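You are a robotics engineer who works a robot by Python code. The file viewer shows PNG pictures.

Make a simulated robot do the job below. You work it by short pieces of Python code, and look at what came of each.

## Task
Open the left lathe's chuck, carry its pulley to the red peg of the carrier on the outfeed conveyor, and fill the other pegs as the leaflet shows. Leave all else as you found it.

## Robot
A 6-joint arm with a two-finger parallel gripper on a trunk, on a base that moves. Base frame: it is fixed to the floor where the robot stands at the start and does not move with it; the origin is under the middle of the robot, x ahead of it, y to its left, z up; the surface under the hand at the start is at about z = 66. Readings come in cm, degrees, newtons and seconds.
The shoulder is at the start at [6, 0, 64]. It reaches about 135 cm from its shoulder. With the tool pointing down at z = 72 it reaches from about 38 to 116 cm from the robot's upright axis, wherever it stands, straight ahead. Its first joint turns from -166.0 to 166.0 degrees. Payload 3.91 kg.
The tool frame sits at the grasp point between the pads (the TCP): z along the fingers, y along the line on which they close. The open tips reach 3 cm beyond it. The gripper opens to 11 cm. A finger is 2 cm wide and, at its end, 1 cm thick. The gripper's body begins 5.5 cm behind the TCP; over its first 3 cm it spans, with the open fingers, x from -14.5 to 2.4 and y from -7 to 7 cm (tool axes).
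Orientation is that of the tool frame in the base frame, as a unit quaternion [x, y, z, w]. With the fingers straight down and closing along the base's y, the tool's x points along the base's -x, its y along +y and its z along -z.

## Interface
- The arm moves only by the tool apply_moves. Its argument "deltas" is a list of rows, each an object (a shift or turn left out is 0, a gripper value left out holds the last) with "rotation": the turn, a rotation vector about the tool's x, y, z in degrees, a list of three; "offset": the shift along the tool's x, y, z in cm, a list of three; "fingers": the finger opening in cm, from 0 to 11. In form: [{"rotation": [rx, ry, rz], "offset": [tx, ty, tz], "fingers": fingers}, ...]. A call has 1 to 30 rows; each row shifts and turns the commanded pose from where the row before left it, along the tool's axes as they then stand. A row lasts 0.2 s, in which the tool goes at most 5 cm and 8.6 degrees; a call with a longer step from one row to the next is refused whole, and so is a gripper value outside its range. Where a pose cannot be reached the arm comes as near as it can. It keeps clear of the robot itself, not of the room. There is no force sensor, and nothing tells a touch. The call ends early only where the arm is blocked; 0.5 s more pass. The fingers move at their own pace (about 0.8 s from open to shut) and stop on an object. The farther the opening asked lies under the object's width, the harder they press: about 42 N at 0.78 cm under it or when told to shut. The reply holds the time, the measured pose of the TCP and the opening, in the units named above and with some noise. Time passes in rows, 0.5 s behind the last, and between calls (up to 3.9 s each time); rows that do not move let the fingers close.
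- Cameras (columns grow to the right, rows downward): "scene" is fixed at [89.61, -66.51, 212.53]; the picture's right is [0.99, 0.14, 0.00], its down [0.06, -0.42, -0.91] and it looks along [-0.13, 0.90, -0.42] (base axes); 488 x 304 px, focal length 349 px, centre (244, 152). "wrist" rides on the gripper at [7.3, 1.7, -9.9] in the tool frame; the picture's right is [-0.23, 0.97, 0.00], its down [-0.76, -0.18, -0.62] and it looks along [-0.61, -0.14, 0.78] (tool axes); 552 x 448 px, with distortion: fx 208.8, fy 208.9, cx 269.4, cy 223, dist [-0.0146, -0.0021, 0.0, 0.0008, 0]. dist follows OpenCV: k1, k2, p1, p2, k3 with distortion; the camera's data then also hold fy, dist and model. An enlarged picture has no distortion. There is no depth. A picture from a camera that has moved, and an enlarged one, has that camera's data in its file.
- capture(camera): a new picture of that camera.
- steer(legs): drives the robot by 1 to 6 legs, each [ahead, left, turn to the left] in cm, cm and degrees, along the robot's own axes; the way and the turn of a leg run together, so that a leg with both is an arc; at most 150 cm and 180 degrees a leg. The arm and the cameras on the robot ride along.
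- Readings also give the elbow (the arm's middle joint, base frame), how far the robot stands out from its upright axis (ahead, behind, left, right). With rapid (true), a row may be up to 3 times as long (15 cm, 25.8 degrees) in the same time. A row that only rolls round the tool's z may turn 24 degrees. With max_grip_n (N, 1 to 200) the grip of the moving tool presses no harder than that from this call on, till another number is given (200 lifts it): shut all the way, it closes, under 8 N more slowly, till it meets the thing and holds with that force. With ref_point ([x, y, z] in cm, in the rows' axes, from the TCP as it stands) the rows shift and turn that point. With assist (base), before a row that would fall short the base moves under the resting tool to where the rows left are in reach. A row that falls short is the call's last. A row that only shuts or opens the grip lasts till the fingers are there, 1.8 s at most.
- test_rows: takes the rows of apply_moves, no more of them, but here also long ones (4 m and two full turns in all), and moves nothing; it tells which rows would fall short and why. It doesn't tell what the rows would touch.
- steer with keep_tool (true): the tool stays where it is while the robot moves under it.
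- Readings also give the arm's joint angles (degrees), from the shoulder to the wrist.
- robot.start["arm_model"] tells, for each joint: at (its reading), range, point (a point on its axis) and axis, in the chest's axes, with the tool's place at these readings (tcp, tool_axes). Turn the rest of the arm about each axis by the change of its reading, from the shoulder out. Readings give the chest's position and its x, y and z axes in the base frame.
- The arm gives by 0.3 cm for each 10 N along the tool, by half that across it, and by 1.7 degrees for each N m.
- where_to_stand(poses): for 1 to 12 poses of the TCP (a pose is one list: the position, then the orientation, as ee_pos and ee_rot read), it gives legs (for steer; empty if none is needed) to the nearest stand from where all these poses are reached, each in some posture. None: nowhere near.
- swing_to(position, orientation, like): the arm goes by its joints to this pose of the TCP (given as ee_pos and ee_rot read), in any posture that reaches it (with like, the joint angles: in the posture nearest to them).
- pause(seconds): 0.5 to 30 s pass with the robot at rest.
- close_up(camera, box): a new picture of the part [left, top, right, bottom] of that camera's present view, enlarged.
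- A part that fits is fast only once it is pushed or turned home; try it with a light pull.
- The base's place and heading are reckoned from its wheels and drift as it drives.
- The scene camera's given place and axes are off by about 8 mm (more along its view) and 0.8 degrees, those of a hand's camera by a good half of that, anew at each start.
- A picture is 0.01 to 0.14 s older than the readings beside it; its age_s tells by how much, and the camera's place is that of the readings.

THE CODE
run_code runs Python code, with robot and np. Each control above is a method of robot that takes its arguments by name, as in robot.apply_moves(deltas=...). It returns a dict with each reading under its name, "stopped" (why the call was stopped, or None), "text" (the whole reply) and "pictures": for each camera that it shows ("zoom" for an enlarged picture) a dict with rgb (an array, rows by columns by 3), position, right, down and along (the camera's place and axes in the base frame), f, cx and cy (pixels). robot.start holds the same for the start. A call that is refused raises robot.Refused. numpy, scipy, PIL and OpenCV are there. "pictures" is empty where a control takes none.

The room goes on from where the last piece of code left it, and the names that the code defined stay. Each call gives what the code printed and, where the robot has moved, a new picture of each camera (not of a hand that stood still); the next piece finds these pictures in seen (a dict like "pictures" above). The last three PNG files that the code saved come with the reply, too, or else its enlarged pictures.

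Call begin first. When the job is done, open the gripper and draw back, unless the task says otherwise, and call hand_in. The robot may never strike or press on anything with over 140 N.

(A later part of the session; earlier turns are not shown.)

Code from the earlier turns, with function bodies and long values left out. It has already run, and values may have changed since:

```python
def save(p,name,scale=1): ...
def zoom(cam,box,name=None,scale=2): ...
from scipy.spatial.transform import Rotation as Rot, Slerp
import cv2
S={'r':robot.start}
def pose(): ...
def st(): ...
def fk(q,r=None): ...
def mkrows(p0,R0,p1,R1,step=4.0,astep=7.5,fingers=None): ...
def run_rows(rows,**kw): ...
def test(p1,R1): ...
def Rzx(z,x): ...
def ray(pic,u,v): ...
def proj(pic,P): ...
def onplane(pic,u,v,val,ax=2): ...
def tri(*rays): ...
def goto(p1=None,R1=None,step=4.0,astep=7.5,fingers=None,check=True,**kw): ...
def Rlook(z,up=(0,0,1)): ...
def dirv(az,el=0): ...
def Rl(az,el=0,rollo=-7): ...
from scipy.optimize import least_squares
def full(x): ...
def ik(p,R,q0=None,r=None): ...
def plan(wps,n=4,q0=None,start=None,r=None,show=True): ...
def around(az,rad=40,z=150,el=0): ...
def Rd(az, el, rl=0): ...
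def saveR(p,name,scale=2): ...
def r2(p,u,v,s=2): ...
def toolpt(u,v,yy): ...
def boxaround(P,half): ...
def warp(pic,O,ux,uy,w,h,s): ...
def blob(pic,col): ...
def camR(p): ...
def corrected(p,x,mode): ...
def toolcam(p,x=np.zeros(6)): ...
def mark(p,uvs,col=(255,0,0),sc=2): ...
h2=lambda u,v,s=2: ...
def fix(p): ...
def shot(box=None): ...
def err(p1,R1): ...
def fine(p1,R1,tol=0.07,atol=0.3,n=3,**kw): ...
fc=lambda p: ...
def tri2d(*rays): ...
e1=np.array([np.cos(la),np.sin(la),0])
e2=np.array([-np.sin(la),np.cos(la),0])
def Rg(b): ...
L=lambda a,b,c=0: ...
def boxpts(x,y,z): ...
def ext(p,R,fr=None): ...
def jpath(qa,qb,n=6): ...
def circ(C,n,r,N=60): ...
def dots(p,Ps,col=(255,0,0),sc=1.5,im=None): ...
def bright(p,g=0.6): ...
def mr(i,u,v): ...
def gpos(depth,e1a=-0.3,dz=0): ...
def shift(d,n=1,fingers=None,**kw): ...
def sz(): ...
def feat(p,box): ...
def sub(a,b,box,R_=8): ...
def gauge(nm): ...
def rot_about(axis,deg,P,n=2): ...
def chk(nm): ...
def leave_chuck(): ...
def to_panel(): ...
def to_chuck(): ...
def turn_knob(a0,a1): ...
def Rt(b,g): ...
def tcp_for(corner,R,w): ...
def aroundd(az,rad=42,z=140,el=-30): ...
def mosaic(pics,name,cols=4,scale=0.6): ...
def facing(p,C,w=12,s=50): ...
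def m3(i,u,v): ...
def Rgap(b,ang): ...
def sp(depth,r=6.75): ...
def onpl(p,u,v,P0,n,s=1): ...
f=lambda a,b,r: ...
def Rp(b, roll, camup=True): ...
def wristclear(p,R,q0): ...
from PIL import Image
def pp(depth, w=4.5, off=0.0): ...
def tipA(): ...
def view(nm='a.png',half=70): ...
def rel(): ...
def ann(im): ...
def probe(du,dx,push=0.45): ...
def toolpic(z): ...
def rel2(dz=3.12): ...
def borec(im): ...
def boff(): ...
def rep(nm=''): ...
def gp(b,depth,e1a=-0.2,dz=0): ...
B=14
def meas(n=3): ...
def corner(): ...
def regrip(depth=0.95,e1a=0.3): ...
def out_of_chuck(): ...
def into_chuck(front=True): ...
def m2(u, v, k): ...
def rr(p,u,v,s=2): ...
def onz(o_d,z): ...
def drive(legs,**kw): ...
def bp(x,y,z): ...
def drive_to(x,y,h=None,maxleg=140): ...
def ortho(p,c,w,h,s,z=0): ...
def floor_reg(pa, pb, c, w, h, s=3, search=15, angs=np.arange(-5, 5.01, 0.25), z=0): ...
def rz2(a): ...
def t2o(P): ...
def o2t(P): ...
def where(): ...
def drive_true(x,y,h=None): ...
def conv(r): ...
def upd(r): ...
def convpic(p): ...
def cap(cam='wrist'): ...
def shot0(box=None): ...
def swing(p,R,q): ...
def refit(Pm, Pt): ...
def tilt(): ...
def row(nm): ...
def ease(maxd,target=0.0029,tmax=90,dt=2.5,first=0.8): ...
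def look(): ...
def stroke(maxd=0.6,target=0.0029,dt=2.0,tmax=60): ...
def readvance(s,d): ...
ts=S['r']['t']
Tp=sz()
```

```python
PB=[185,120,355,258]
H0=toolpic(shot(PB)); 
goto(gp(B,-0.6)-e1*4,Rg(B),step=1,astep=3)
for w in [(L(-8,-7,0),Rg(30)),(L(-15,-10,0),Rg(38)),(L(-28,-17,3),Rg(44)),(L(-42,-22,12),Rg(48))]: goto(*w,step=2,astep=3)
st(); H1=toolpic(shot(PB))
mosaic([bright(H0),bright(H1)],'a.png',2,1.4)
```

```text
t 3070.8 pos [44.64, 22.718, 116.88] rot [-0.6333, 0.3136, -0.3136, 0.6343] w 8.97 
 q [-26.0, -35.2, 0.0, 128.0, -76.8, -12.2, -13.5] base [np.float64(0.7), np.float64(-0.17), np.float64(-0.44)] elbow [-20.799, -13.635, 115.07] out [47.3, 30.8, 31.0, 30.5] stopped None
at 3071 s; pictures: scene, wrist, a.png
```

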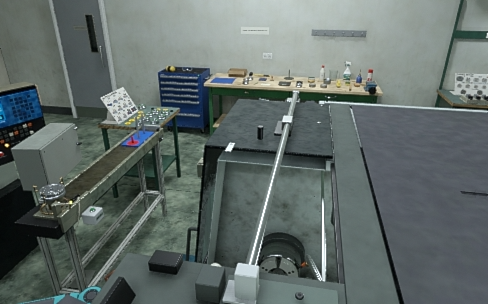

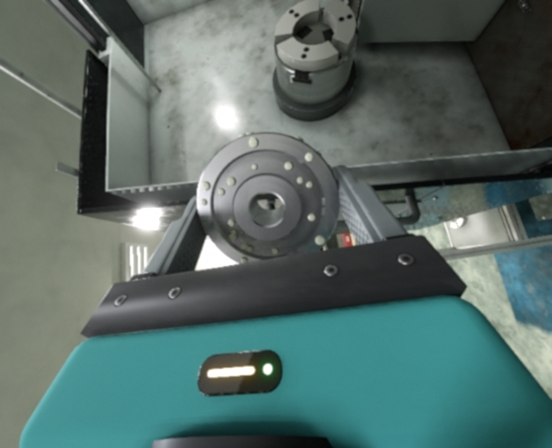

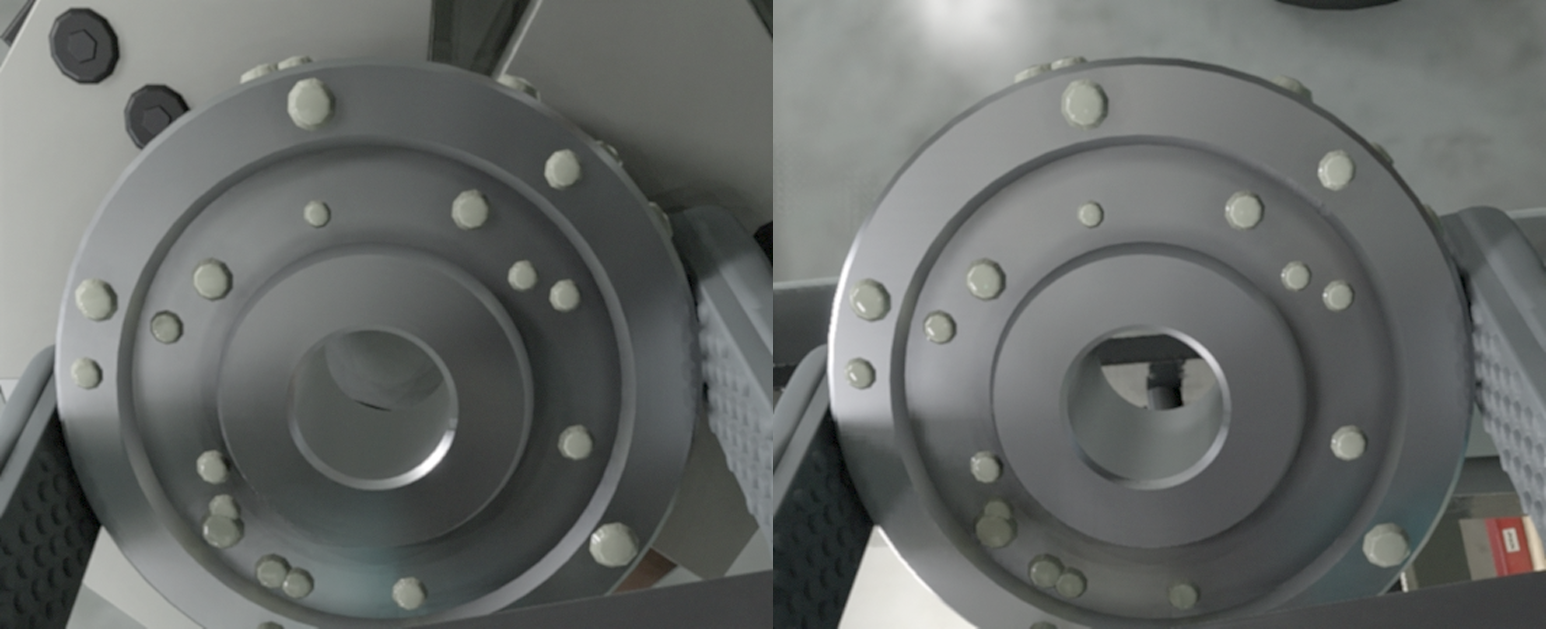

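```python
def edge_fit(pic,circles,x0,iters=3,search=6,maskf=None,fixn=False):
    # circles: (radius, depth along axis, sign or 0); x = centre(3), tilt(2) about the start normal n0
    g=cv2.GaussianBlur(cv2.cvtColor(pic['rgb'],cv2.COLOR_RGB2GRAY).astype(np.float32),(0,0),1.0)
    C0,n0=x0; a=np.cross(n0,[0.2,1,0.1]); a/=np.linalg.norm(a); b=np.cross(n0,a)
    def pts(x,r,dz,N=90):
        Rm=Rot.from_rotvec(np.radians(x[3]*a+x[4]*b)); t=np.linspace(0,2*np.pi,N,endpoint=False)
        return x[:3]+Rm.apply(n0*dz+r*(np.cos(t)[:,None]*a+np.sin(t)[:,None]*b))
    x=np.r_[C0,0,0]
    from scipy.ndimage import map_coordinates
    for it in range(iters):
        obs=[]
        for r,dz,sg in circles:
            uv=proj(pic,pts(x,r,dz)); n=proj(pic,pts(x,r+0.02,dz))-uv; n/=np.linalg.norm(n,axis=1)[:,None]
            s=np.arange(-search,search+.01,0.25); P=uv[:,None,:]+n[:,None,:]*s[None,:,None]
            v=map_coordinates(g,[P[...,1],P[...,0]],order=1,mode='nearest'); dv=np.gradient(v,axis=1)*4
            sc=np.abs(dv) if sg==0 else dv*sg
            k=sc.argmax(1); ok=(sc.max(1)>1.5)&(k>0)&(k<len(s)-1)&(uv[:,0]>3)&(uv[:,0]<g.shape[1]-3)&(uv[:,1]>3)&(uv[:,1]<g.shape[0]-3)
            if maskf is not None: ok&=maskf(uv)
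            obs.append((r,dz,ok,uv+n*s[k][:,None],n))
        def f(y):
            xx=np.r_[y,0,0] if fixn else y
            return np.concatenate([(((proj(pic,pts(xx,r,dz))-q)*n).sum(1))[ok] for r,dz,ok,q,n in obs])
        sol=least_squares(f,x[:3] if fixn else x,loss='cauchy',f_scale=0.7); x=np.r_[sol.x,0,0] if fixn else sol.x
        search=max(2.5,search*0.6)
    Rm=Rot.from_rotvec(np.radians(x[3]*a+x[4]*b))
    return x[:3],Rm.apply(n0),np.median(np.abs(sol.fun)),len(sol.fun)
n0=Rg(14).inv().apply(e2)
o,d=ray(H1,(1145-773)/1.4,407/1.4); 
for dist in (11.5,12,12.5,13): 
    C=o+d*dist; uv=proj(H1,circ(C,n0,4.5)); print(dist,C.round(2),uv[:,0].min()*1.4+773,uv[:,0].max()*1.4+773,uv[:,1].min()*1.4)
print(n0)
for q_ in ([-26,-35,0,128,-77,15,-13.5],[-26,-25,0,100,-77,25,-13.5],[-90,-25,0,100,-77,25,-13.5]):
    p_,R_,pts_=fk(q_); print(p_.round(1),R_.apply([0,0,1]).round(2),R_.apply([0,1,0]).round(2),pts_[3].round())
```

```text
11.5 [ 1.2   0.08 -0.64] 777.6632821382069 1525.567329292507 -6.822479089839635
12 [ 0.92  0.01 -0.23] 793.1712060845962 1509.114829476284 13.620312376895242
12.5 [ 0.65 -0.06  0.18] 807.4227681605872 1494.0259126871883 32.1384382012831
13 [ 0.37 -0.13  0.6 ] 820.564699423115 1480.1378037071427 48.991486072585104
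[-0.24  0.    0.97]
[ 48.3  14.1 114.8] [ 0.98  0.19 -0.11] [-0.1  -0.05 -0.99] [-21. -13. 115.]
[ 54.1  13.3 141.3] [0.99 0.02 0.14] [ 0.14  0.08 -0.99] [-13.  -9. 120.]
[ 14.8  48.8 141.3] [0.42 0.9  0.14] [-0.01  0.16 -0.99] [  6. -21. 120.]
at 3071 s; pictures: none, as the robot has not moved
```

```python
C=o+d*13.15
CIR=[(1.19,0,0),(2.1,0,0),(4.5,0.1,0)]
C_,n_,res,nn=edge_fit(H1,CIR,(C,n0),search=8,iters=4); print(C_,n_,res,nn,np.degrees(np.arccos(n_@n0)))
im=dots(bright(H1),np.vstack([circ(C_+n_*dz,n_,r,90) for r,dz in [(1.19,0),(2.1,0),(4.5,0.1),(1.1,3.2),(3.6,0)]]),sc=2); Image.fromarray(im).save('a.png')
def swq(q):
    p_,R_,_=fk(q); r=swing(p_,R_,q); print(r['joint angles'],r['width'],r['t'])
swq([-26,-35,0,128,-77,15,-13.5]); swq([-30,-25,0,100,-77,25,-13.5]); swq([-95,-25,0,100,-77,25,-13.5]); st()
H2=toolpic(shot(PB)); print(sub(H1,H2,(190,40,260,100)),sub(H1,H2,(350,170,430,235)))
```

```text
[ 0.31 -0.16  0.66] [-0.33 -0.    0.94] 0.4412629679354542 216 5.105866359397962
[-26.3, -35.3, 0.0, 128.0, -76.2, 15.3, -14.2] 8.97 3072.9
[-30.2, -25.2, 0.0, 99.9, -76.3, 25.1, -14.3] 8.97 3074.7
[-95.5, -25.0, 0.0, 100.0, -77.6, 25.4, -13.1] 8.97 3080.6
t 3080.6 pos [10.576, 49.274, 141.12] rot [-0.6396, 0.1382, -0.1008, 0.7495] w 8.97 
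 q [-95.5, -25.0, 0.0, 100.0, -77.6, 25.4, -13.1] base [np.float64(0.7), np.float64(-0.17), np.float64(-0.44)] elbow [8.438, -21.525, 119.46] out [30.5, 30.5, 53.8, 30.5] stopped None
[-0.03  2.19] [ 0.05 -0.04]
at 3081 s; pictures: scene, wrist, a.png
```

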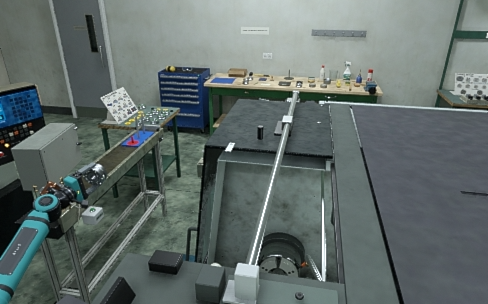

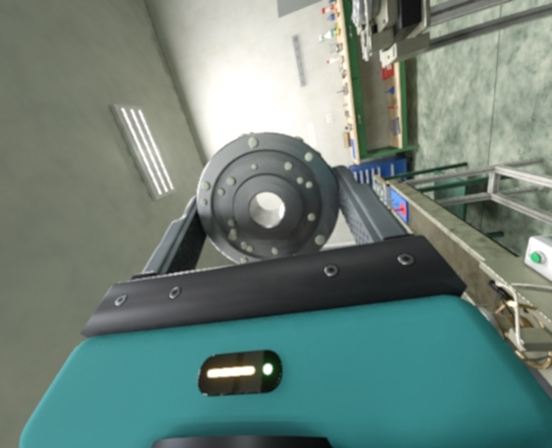

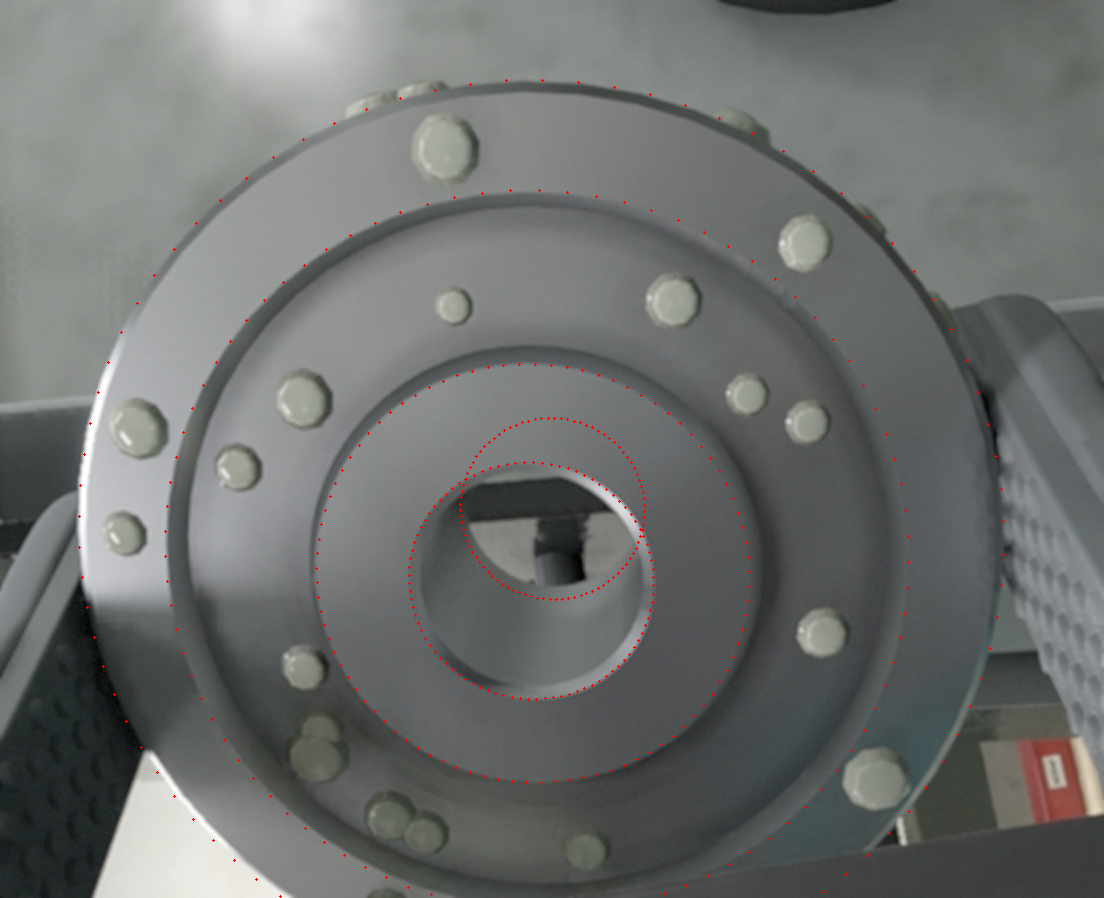

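```python
for P in [(2,60),(2,120),(4,165),(9,205),(10,245)]:
    r=drive_to(*P,0)
    if r['stopped']: break
H2=toolpic(shot(PB)); print(sub(H1,H2,(130,130,190,200)),sub(H1,H2,(350,170,430,235)))
```

```text
[np.float64(1.36), np.float64(59.71), np.float64(0.26)] None 3084.3
[np.float64(2.45), np.float64(120.27), np.float64(-0.74)] None 3087.8
[np.float64(4.25), np.float64(165.07), np.float64(0.36)] None 3090.9
[np.float64(8.96), np.float64(205.39), np.float64(0.26)] None 3093.6
[np.float64(9.44), np.float64(245.64), np.float64(0.76)] None 3096.1
[-0.36 -0.21] [0.36 0.47]
at 3096 s; pictures: scene, wrist, 3199_zoom.png
```

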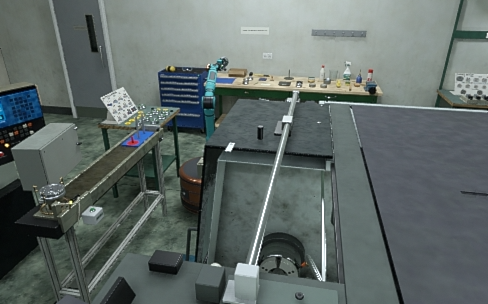

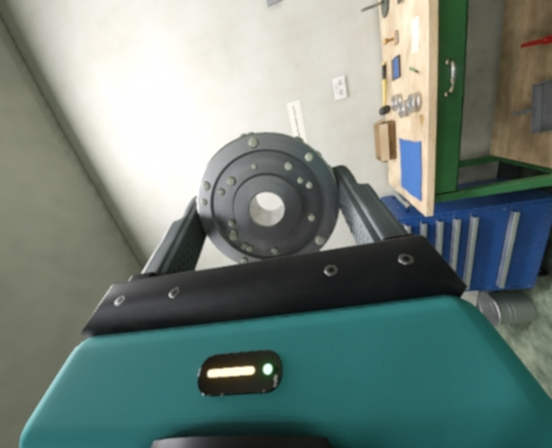

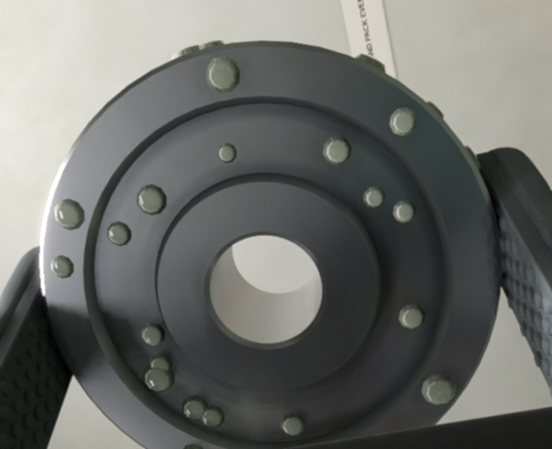

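```python
drive([[0,0,90]]); drive([[0,0,89]])
swq([-50,-15,0,95,-60,35,-20]); st()
a=shot(); save(bright(a,0.8),'a.png',2)
```

```text
[np.float64(9.33), np.float64(245.84), np.float64(90.96)] None 3100.3
[np.float64(9.42), np.float64(245.57), np.float64(179.76)] None 3104.5
[-50.3, -15.2, 0.0, 94.9, -59.9, 35.4, -20.0] 8.97 3108.3
t 3108.3 pos [-42.814, 206.723, 133.59] rot [0.4912, 0.5754, -0.5672, -0.3254] w 8.97 
 q [-50.3, -15.2, 0.0, 94.9, -59.9, 35.4, -20.0] base [np.float64(9.42), np.float64(245.57), np.float64(179.76)] elbow [10.494, 254.305, 122.5] out [56.3, 30.5, 51.6, 30.5] stopped None
at 3108 s; pictures: scene, wrist, a.png
```

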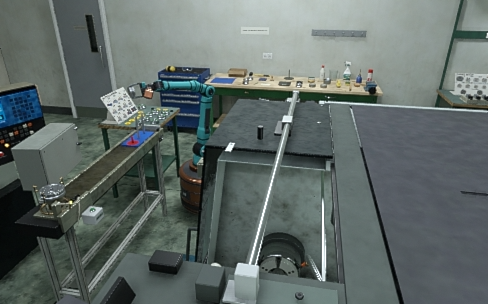

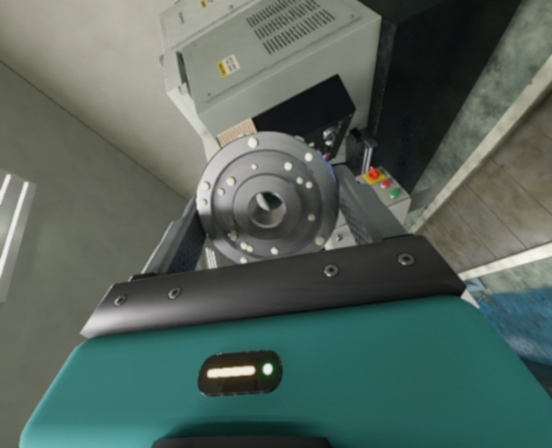

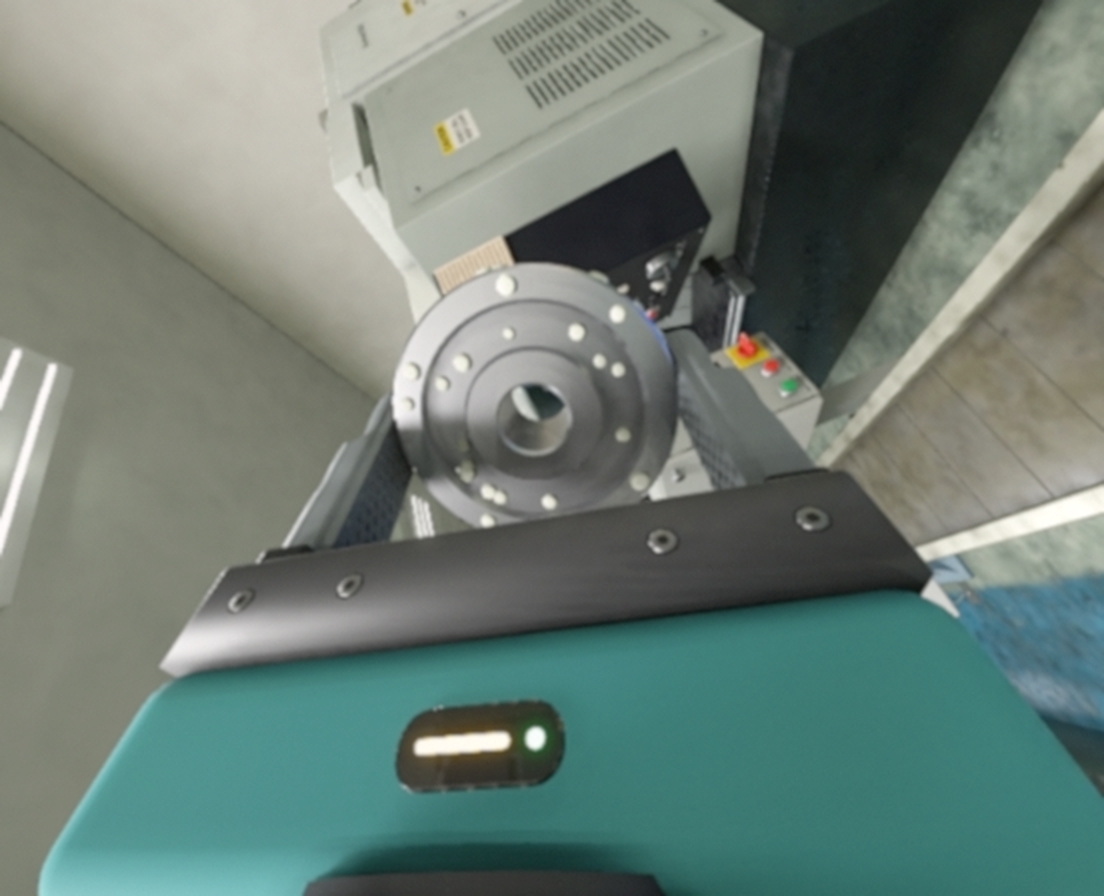

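```python
def Rplace(n,xaz):
    # tool orientation that makes tool-frame axis n point straight down, tool x toward azimuth xaz
    n=np.array(n,float)/np.linalg.norm(n); x=np.array([1.,0,0])-n*n[0]; x/=np.linalg.norm(x)
    A_=np.array([x,np.cross(n,x),n]).T; zw=np.array([0,0,-1.]); xw=dirv(xaz,0)
    return Rot.from_matrix(np.array([xw,np.cross(zw,xw),zw]).T@A_.T)
nP=np.array([-0.27,0,0.963])
RPL=Rplace(nP,88)
wps=[([-42,185,128],Rd(245,-55)),([-42,176,116],RPL)]
plan(wps,n=3)
```

```text
[-53.  -7.  83. -33.  51. -25.] err 0.0 elbow [  5. 248. 123.] wrist [-26. 207. 141.]
[-53.   1.  71. -12.  65. -22.] err 0.0 elbow [  0. 241. 123.] wrist [-31. 201. 144.]
[-51.  10.  60.   8.  76. -14.] err 0.0 elbow [ -6. 234. 122.] wrist [-37. 196. 145.]
-
[-54.  18.  50.   4.  94. -19.] err 0.0 elbow [-10. 227. 119.] wrist [-39. 188. 143.]
[-56.  28.  38.  -2. 112. -25.] err 0.0 elbow [-14. 219. 114.] wrist [-41. 179. 140.]
[-59.  30.  42.  -9. 115. -33.] err 4.0 elbow [-14. 217. 113.] wrist [-40. 173. 134.]
-
at 3108 s; pictures: none, as the robot has not moved
```

```python
def rbase(x,y,h):
    r=dict(S['r']); R=Rot.from_euler('z',h,degrees=True)
    r['chest position']=(np.array([x,y,63.9])+R.apply([6.1,0,0])).tolist(); r['chest axes']=R.as_matrix().T.tolist(); return r
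for by in (245,230,215,205):
    for P in ([-41,188.5,97.5],[-41,188.5,108],[-41,178,110]):
        q_,e=ik(np.array(P,float),RPL,[-40,10,0,70,0,100,-30],rbase(10,by,180)); print(by,P,q_.round(),round(e,1))
```

```text
245 [-41, 188.5, 97.5] [-54.  17.   0.  80.  -9.  96. -34.] 0.0
245 [-41, 188.5, 108] [-54.  18.   0.  68.  -9. 107. -36.] 0.0
245 [-41, 178, 110] [-58.  29.   0.  49.  -9. 115. -33.] 0.3
230 [-41, 188.5, 97.5] [-46.   6.   0.  95. -10.  91. -41.] 0.0
230 [-41, 188.5, 108] [-46.   6.   0.  84. -11. 102. -43.] 0.0
230 [-41, 178, 110] [-52.  14.   0.  71. -10. 108. -38.] 0.0
215 [-41, 188.5, 97.5] [-35.  -4.   0. 105. -12.  88. -51.] 0.0
215 [-41, 188.5, 108] [-35.  -4.   0.  94. -13.  99. -54.] 0.0
215 [-41, 178, 110] [-43.   3.   0.  85. -11. 103. -46.] 0.0
205 [-41, 188.5, 97.5] [-26.  -8.   0. 110. -14.  86. -60.] 0.0
205 [-41, 188.5, 108] [-26.  -9.   0.  99. -14.  97. -63.] 0.0
205 [-41, 178, 110] [-36.  -3.   0.  92. -13. 101. -54.] 0.0
at 3108 s; pictures: none, as the robot has not moved
```

```python
wps=[([-42,196,127],Rd(245,-55)),([-42,191,120],Rd(255,-78))]
plan(wps,n=1)
for w in wps: goto(*w,step=3,astep=5)
V1=shot(); save(bright(V1,0.8),'a.png',2)
H2=toolpic(shot(PB)); print(sub(H1,H2,(130,130,190,200)),sub(H1,H2,(350,170,430,235)))
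```

```text
[-44.   1.  72.  12.  74. -21.] err 0.0 elbow [ -0. 242. 123.] wrist [-37. 207. 144.]
-
[-49.  11.  64.   5.  94. -25.] err 0.0 elbow [ -7. 234. 121.] wrist [-41. 195. 140.]
-
[ 2.91 -2.94] [nan nan]
at 3114 s; pictures: scene, wrist, a.png
```

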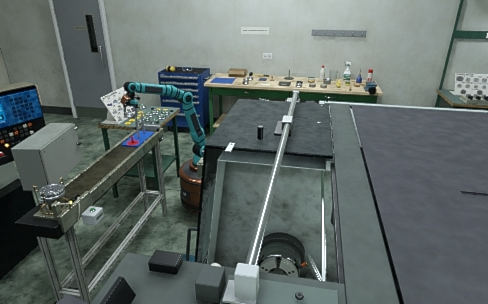

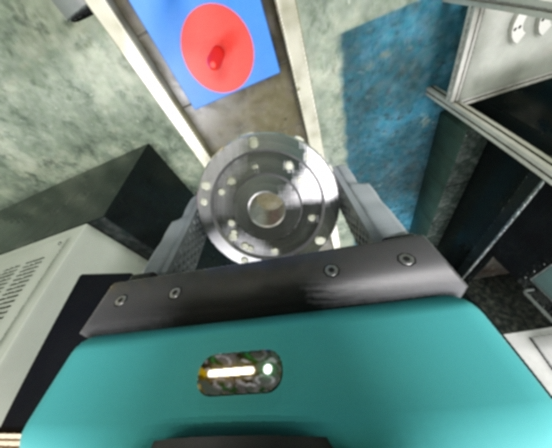

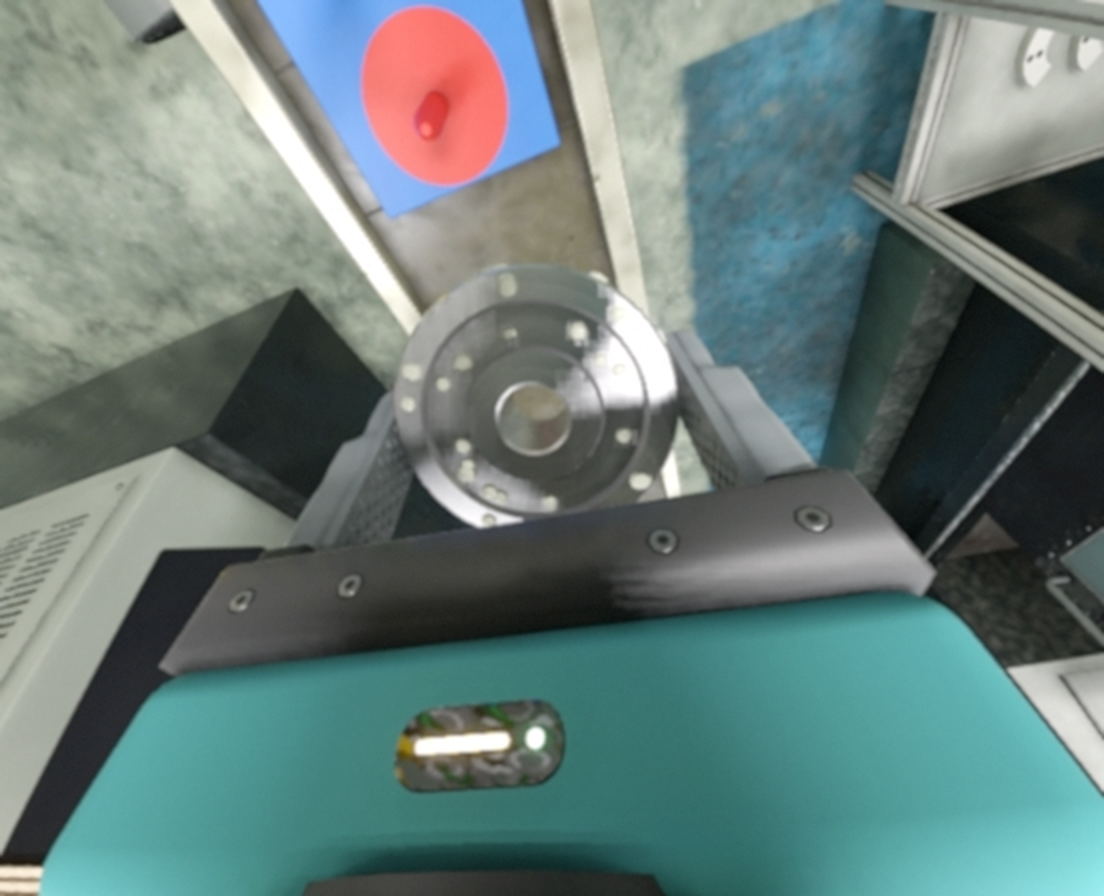

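```python
Z1=shot([160,0,280,97]); P0=onplane(V1,217.5,47,93); print(P0)
goto([P0[0]+3,P0[1]-2,113],Rplace([-0.1,0,1],88),step=3,astep=5); V2=shot(); Z2=shot(boxaround(P0,70))
def redmask(p):
    r=p['rgb'].astype(float); return ((r[...,0]-np.maximum(r[...,1],r[...,2]))>35).astype(np.uint8)
def contour(m):
    cs,_=cv2.findContours(m,cv2.RETR_EXTERNAL,cv2.CHAIN_APPROX_NONE); c=max(cs,key=cv2.contourArea)[:,0,:].astype(float)
    return c[(c[:,0]>2)&(c[:,0]<m.shape[1]-3)&(c[:,1]>2)&(c[:,1]<m.shape[0]-3)]
def plane_pts(p,uv,z):
    d=np.array(p['right'])*((uv[:,0:1]-p['cx'])/p['f'])+np.array(p['down'])*((uv[:,1:2]-p['cy'])/p['f'])+np.array(p['along'])
    return p['position']+d*((z-p['position'][2])/d[:,2:3])
def fit_disc(obs,x0,r=None,z=None):
    def un(x): return x[0],x[1],(x[2] if z is None else z),(x[3] if r is None else r)
    def f(x):
        cx,cy,zz,rr=un(x); return np.concatenate([np.linalg.norm(plane_pts(p,uv,zz)[:,:2]-[cx,cy],axis=1)-rr for p,uv in obs])
    s=least_squares(f,x0,loss='cauchy',f_scale=0.05); return np.array(un(s.x)),np.median(np.abs(s.fun))
obs=[(z,contour(redmask(z))[::5]) for z in (Z1,Z2)]
print(fit_disc(obs,[P0[0],P0[1],93,4.7]))
mosaic([Z1,Z2,V2,shot(PB)],'a.png',2,1.2)
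```

```text
[-45.11 196.6   93.  ]
(array([-45.01, 196.25,  95.02,   4.48]), np.float64(0.012766506902910812))
at 3115 s; pictures: scene, wrist, a.png
```

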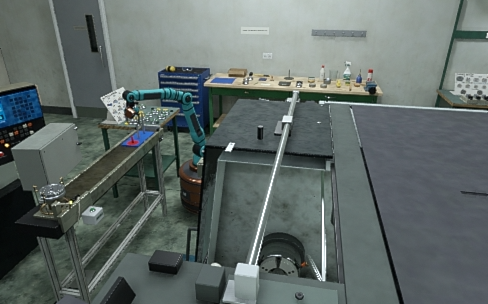

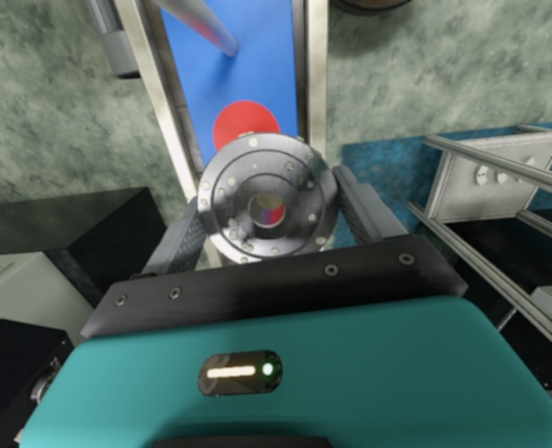

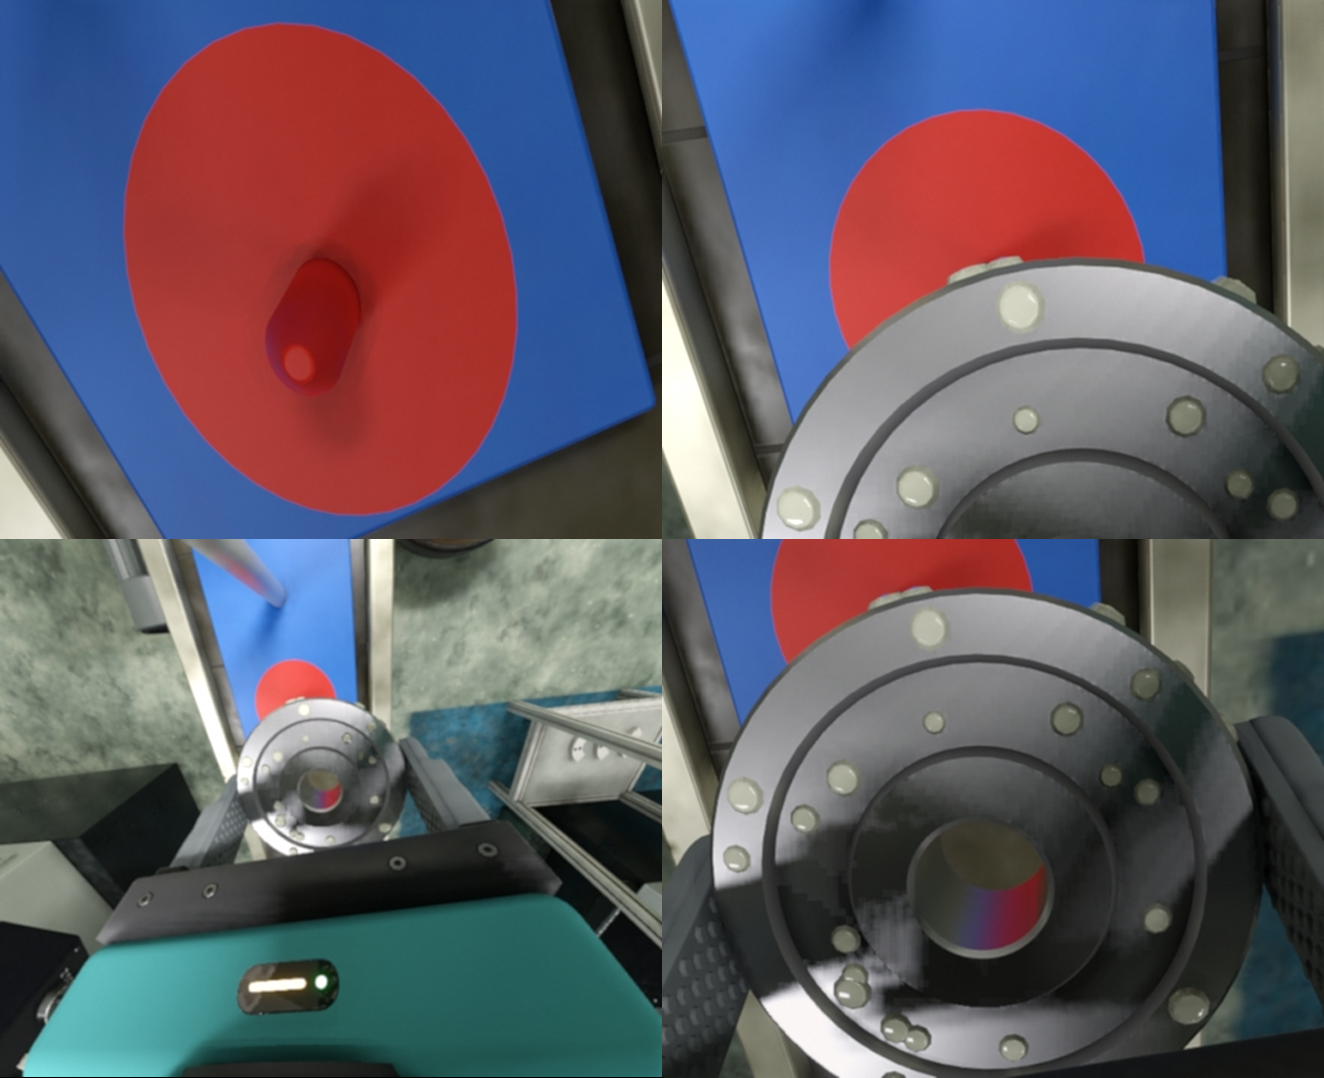

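```python
RED=np.array([-45.0,196.25,95.0])
goto([-45,187,107],Rplace([-0.2,0,1],88),step=3,astep=5); st(); V3=shot(); Z3=shot(boxaround(RED,75))
obs=[(z,contour(redmask(z))[::5]) for z in (Z1,Z3)]
print(fit_disc(obs,[*RED,4.5]))
obs=[(z,contour(redmask(z))[::5]) for z in (Z1,Z2,Z3)]
print(fit_disc(obs,[*RED,4.5]))
H3=toolpic(shot(PB))
mosaic([V3,Z3],'a.png',2,1.4)
```

```text
t 3116.6 pos [-44.969, 186.761, 107.07] rot [0.7158, 0.6915, 0.0709, -0.0672] w 8.97 
 q [-52.6, 20.3, 0.0, 64.5, -6.7, 104.0, -36.9] base [np.float64(9.43), np.float64(245.57), np.float64(179.76)] elbow [-11.493, 225.885, 117.76] out [60.9, 30.5, 76.5, 30.5] stopped None
(array([-45.68, 195.92,  91.76,   4.91]), np.float64(0.019512435498825198))
(array([-45.68, 195.92,  91.74,   4.91]), np.float64(0.02481680050696955))
at 3117 s; pictures: scene, wrist, a.png
```

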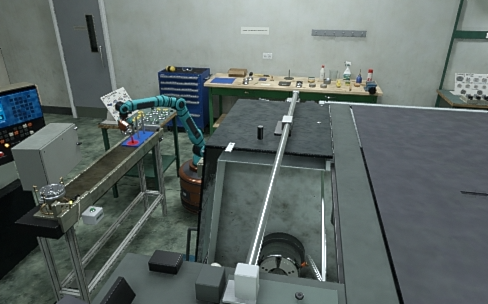

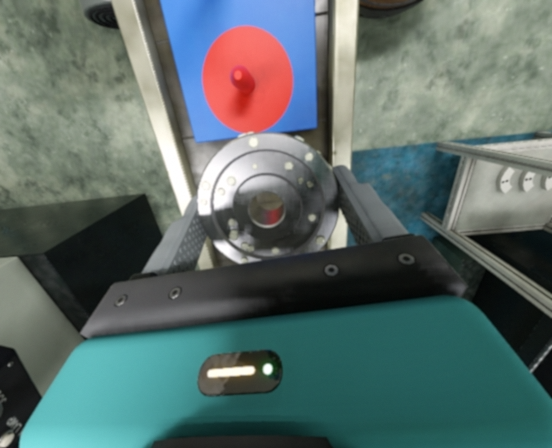

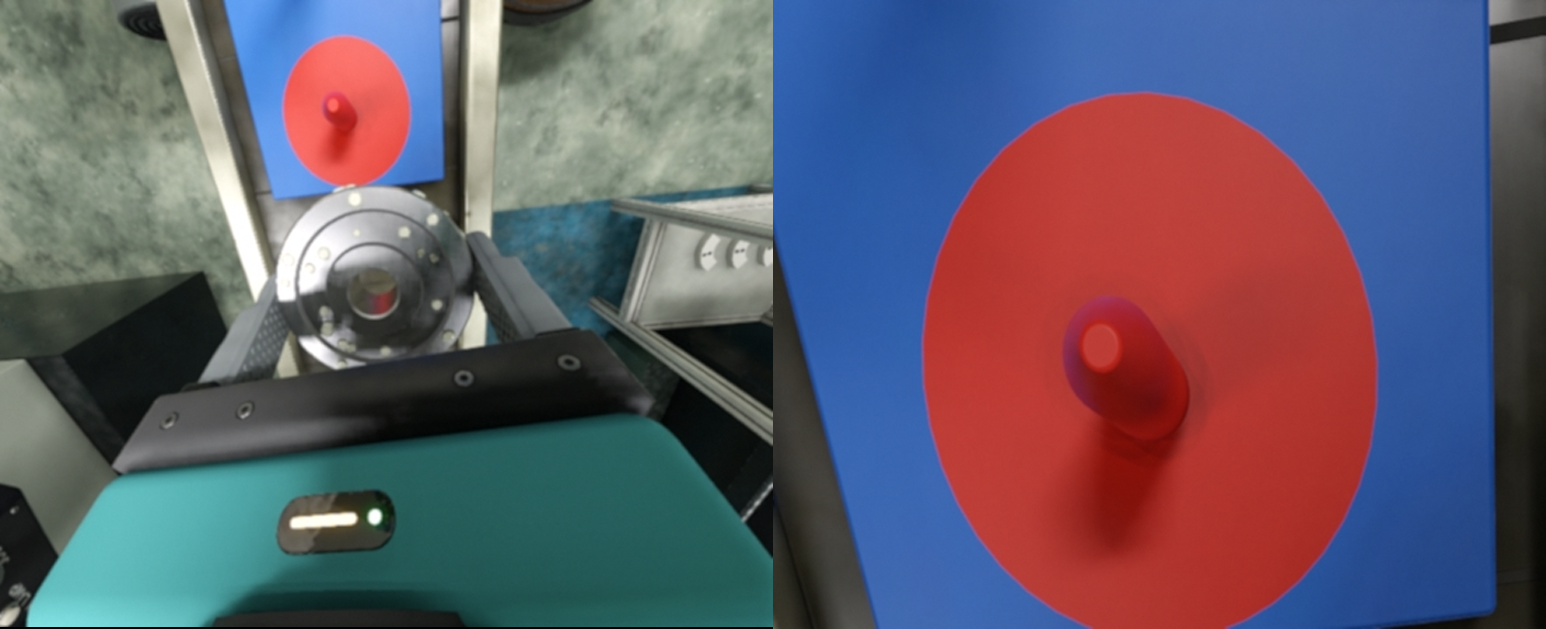

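```python
RED=np.array([-45.68,195.92,91.75])
print(tri(ray(Z1,299/1.2,362/1.2),ray(Z3,(1100-773)/1.4,346/1.4)))
print('tall base',onplane(V2,277/1.2,(598-538)/1.2,91.75))
CIR=[(1.19,0,0),(2.1,0,0),(4.5,0.12,0)]
for Hx in (H1,H3):
    C_,n_,res,nn=edge_fit(Hx,CIR,(np.array([0.31,-0.16,0.66]),np.array([-0.28,0,0.96])),search=5,iters=4); print(C_,n_,res,nn)
ims=[]
for n in ([-0.24,0,0.97],[-0.33,0,0.944]):
    n=np.array(n); C2,_,res,nn=edge_fit(H1,CIR,(np.array([0.31,-0.16,0.66]),n),search=5,iters=4,fixn=True); print(C2,res)
    ims.append(dots(bright(H1),np.vstack([circ(C2+n*dz,n,r,90) for r,dz in [(1.19,0),(2.1,0),(4.5,0.12),(1.1,3.2),(1.1,0.1),(3.58,0)]]),sc=2)[:,:1050])
mosaic(ims,'a.png',2,0.8)
mosaic([dots(z,circ(RED,[0,0,1],4.91),col=(255,255,0),sc=1) for z in (Z1,Z2,Z3)],'b.png',3,1)
```

```text
(array([-45.69, 195.92,  97.54]), [0.01, 0.01])
tall base [-44.14 206.39  91.75]
[ 0.31 -0.15  0.65] [-0.33 -0.01  0.95] 0.2828121476684737 213
[ 0.27 -0.1   0.59] [-0.32 -0.    0.95] 0.36839721038053297 208
[ 0.44 -0.11  0.42] 0.6507097316715464
[ 0.31 -0.16  0.65] 0.4904014877417827
at 3117 s; pictures: a.png, b.png
```

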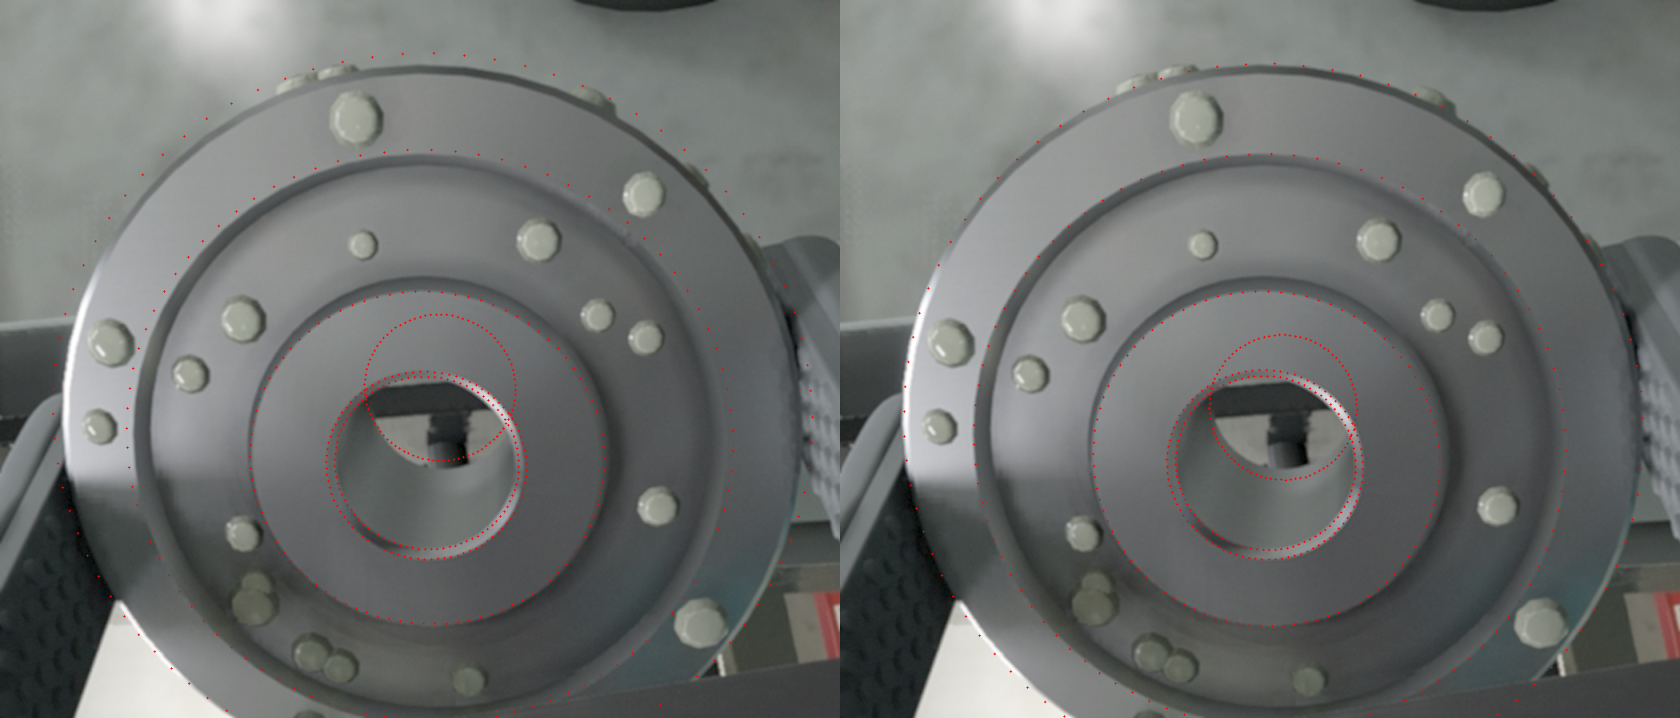

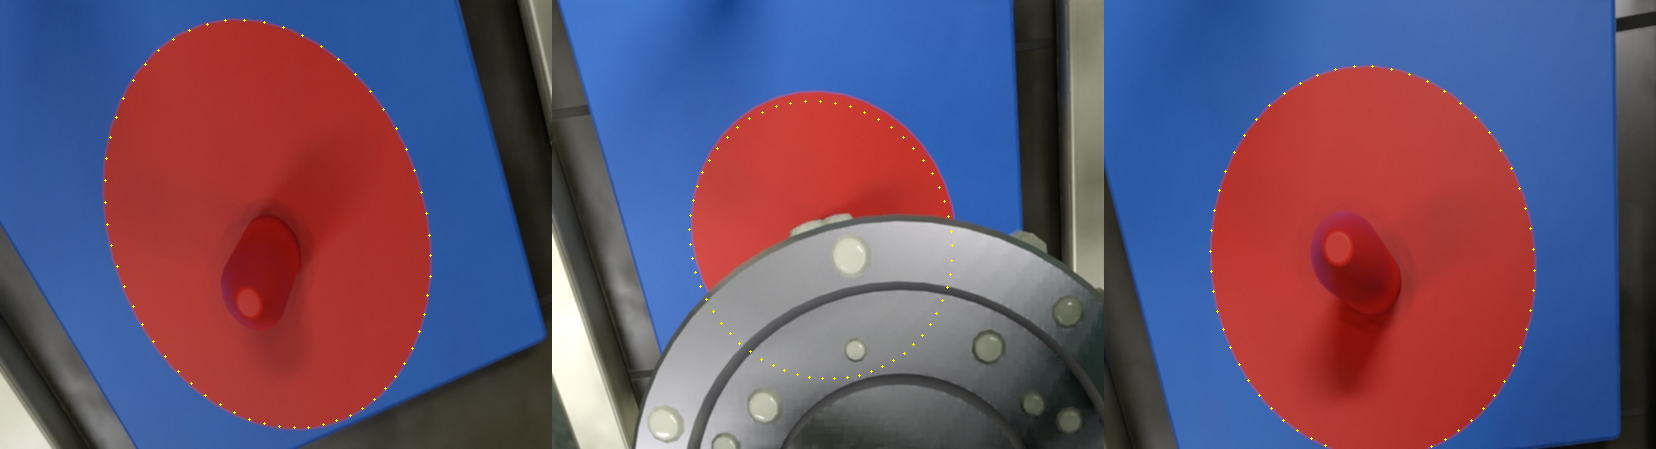

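```python
ZZ=[Z1,Z3]
for P in ([-37,188,106],[-52,188,105]):
    goto(P,Rplace([-0.15,0,1],88),step=3,astep=5); upd(robot.pause(seconds=0.5)); ZZ.append(shot(boxaround(RED,85)))
obs=[(z,contour(redmask(z))[::5]) for z in ZZ]
x,res=fit_disc(obs,[*RED,4.9]); print(x,res)
for o_ in obs: print(fit_disc([o_],[*RED,4.9],z=x[2]))
mosaic([dots(z,circ(x[:3],[0,0,1],x[3]),col=(255,255,0),sc=1) for z in ZZ],'b.png',2,1)
```

```text
[-45.68 195.98  91.49   4.94] 0.02887395637049517
(array([-45.77, 195.9 ,  91.49,   4.95]), np.float64(0.00640583900923275))
(array([-45.68, 195.95,  91.49,   4.95]), np.float64(0.006077331294666255))
(array([-45.66, 196.  ,  91.49,   4.94]), np.float64(0.0072395876720396934))
(array([-45.67, 196.04,  91.49,   4.95]), np.float64(0.006661553907206574))
at 3121 s; pictures: scene, wrist, b.png
```

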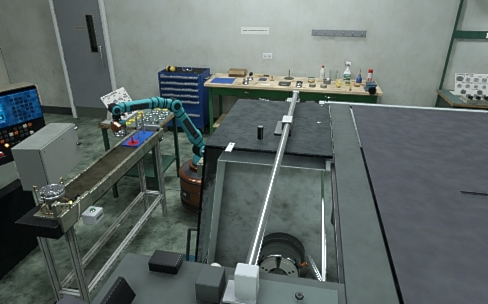

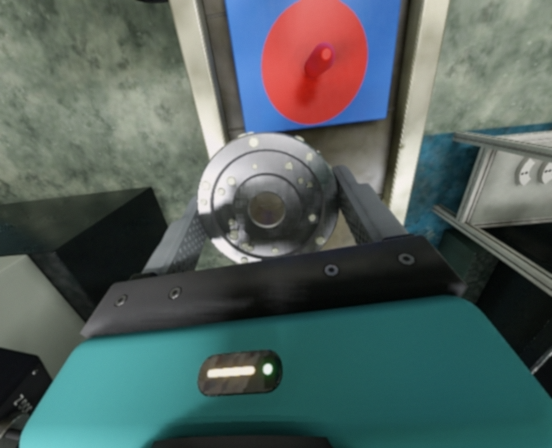

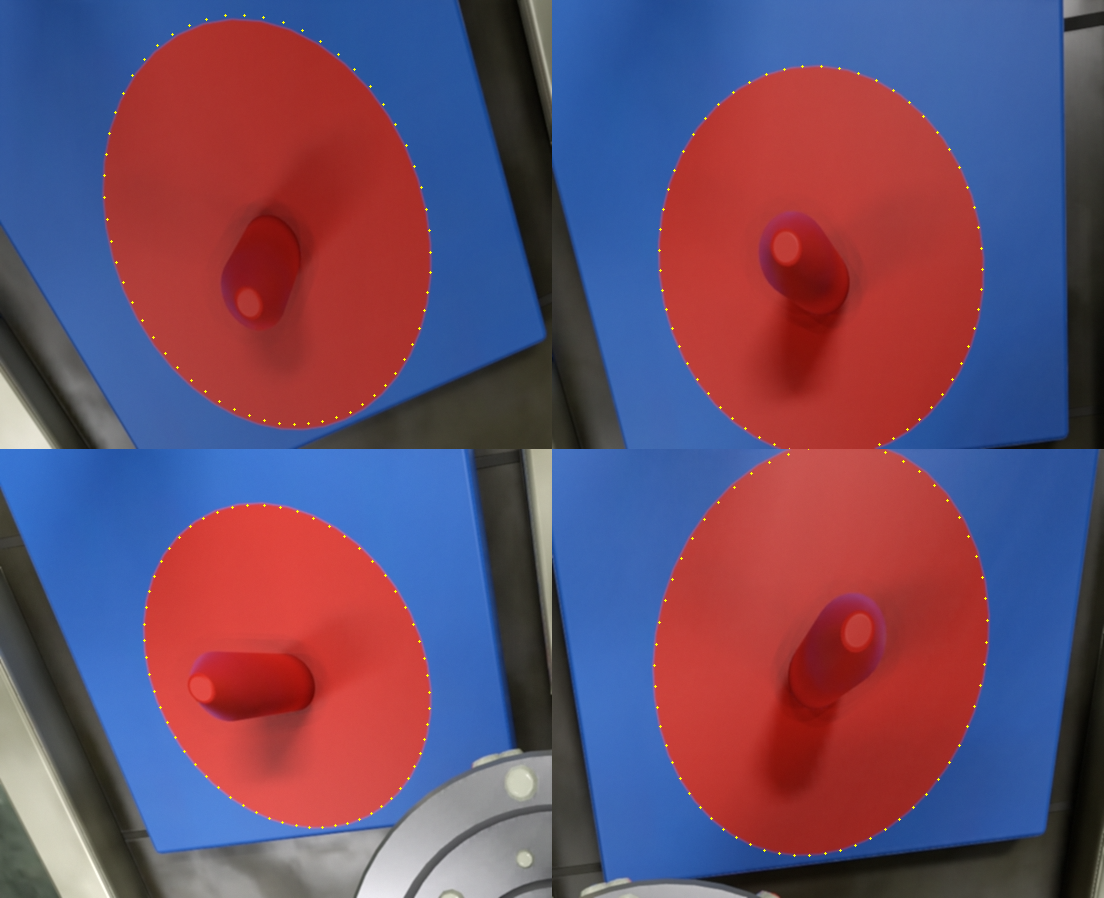

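```python
RED=np.array([-45.68,195.99,91.4])
nP=np.array([-0.28,0,0.96]); CP=np.array([0.35,-0.12,0.55]); BP=CP+3.2*nP
RPL=Rplace(nP,86)
def tp(h): return RED+[0,0,h]-RPL.apply(BP)
def bot(): p,R=pose(); return (p+R.apply(BP)-RED).round(2)
goto(tp(9)+[0,-4,0],RPL,step=3,astep=4); fine(tp(7.3),RPL,step=1.5,n=2); print(bot(),S['r']['joint angles'])
ims=[shot(PB)]
for h in (6,5,4):
    shift([0,0,-(1.3 if h==6 else 1)],2); print(bot(),S['r']['chest axes'][2],S['r']['width'])
ims.append(shot(PB)); ims.append(zoom('scene',[112,120,162,155]))
mosaic(ims,'a.png',3,1)
```

```text
err [-0.04 -0.01  0.12] [-0.37 -0.22 -0.22] w 8.97
[0.03 0.03 7.18] [-49.0, 14.5, 0.0, 78.1, -10.4, 100.1, -38.2]
[-0.   -0.14  5.93] [-0.00344, -0.00272, 1.0] 8.97
[-0.03  0.14  5.03] [-0.00348, -0.00212, 1.0] 8.97
[-0.11  0.22  4.19] [-0.00329, -0.00181, 1.0] 9.0
at 3127 s; pictures: scene, wrist, a.png
```

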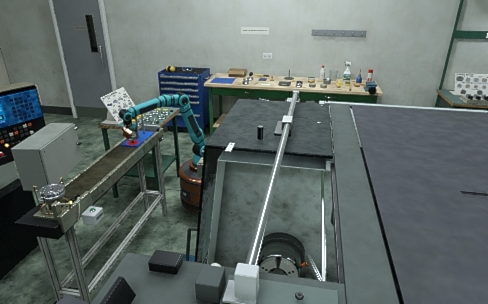

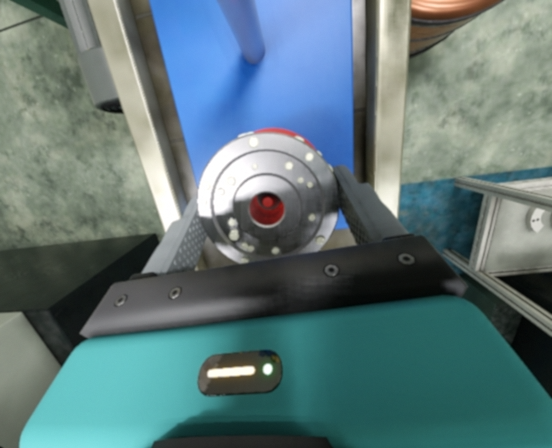

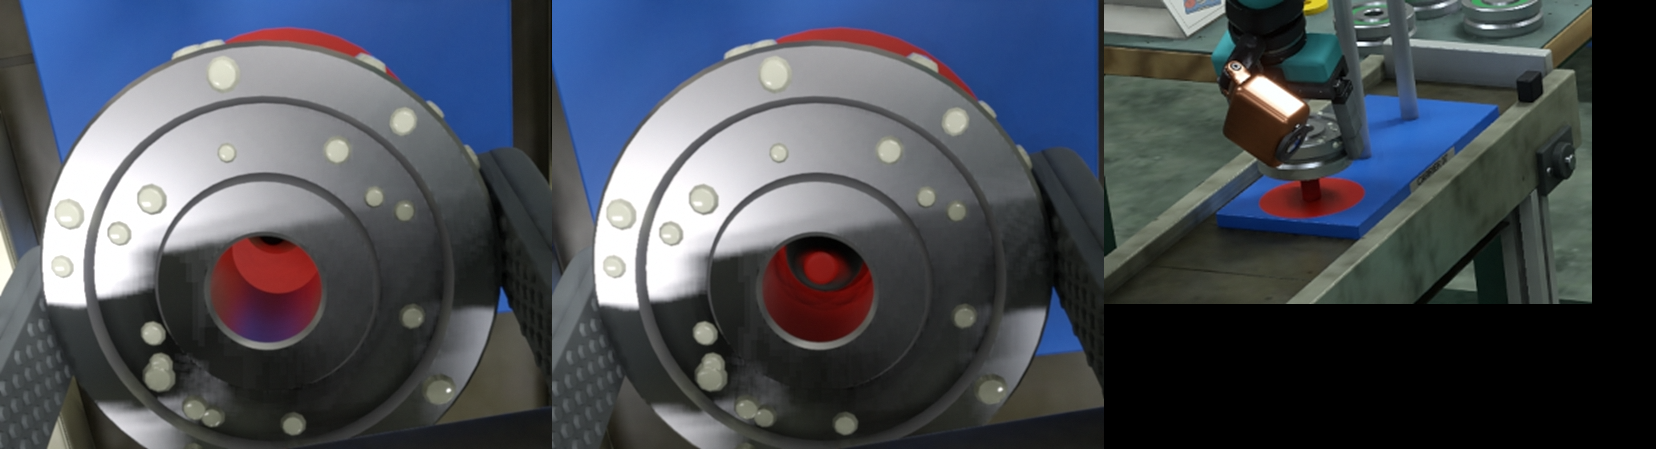

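```python
shift([-0.08,0.3,0],1); print(bot(),S['r']['chest axes'][2])
for i in range(5):
    shift([0,0,-0.8],2); print(bot(),S['r']['chest axes'][2],S['r']['width'])
mosaic([shot(PB),zoom('scene',[112,120,162,155])],'a.png',2,1.4)
```

```text
[-0.05  0.18  3.96] [-0.00335, -0.00251, 1.0]
[-0.19  0.15  3.14] [-0.00344, -0.00272, 1.0] 8.99
[-0.01  0.27  2.41] [-0.00344, -0.00272, 1.0] 8.99
[-0.1   0.25  1.67] [-0.00344, -0.00272, 1.0] 8.99
[-0.13  0.17  0.9 ] [-0.00344, -0.00272, 1.0] 8.99
[-0.12  0.26  0.42] [-0.00306, -0.00229, 1.0] 9.0
at 3131 s; pictures: scene, wrist, a.png
```

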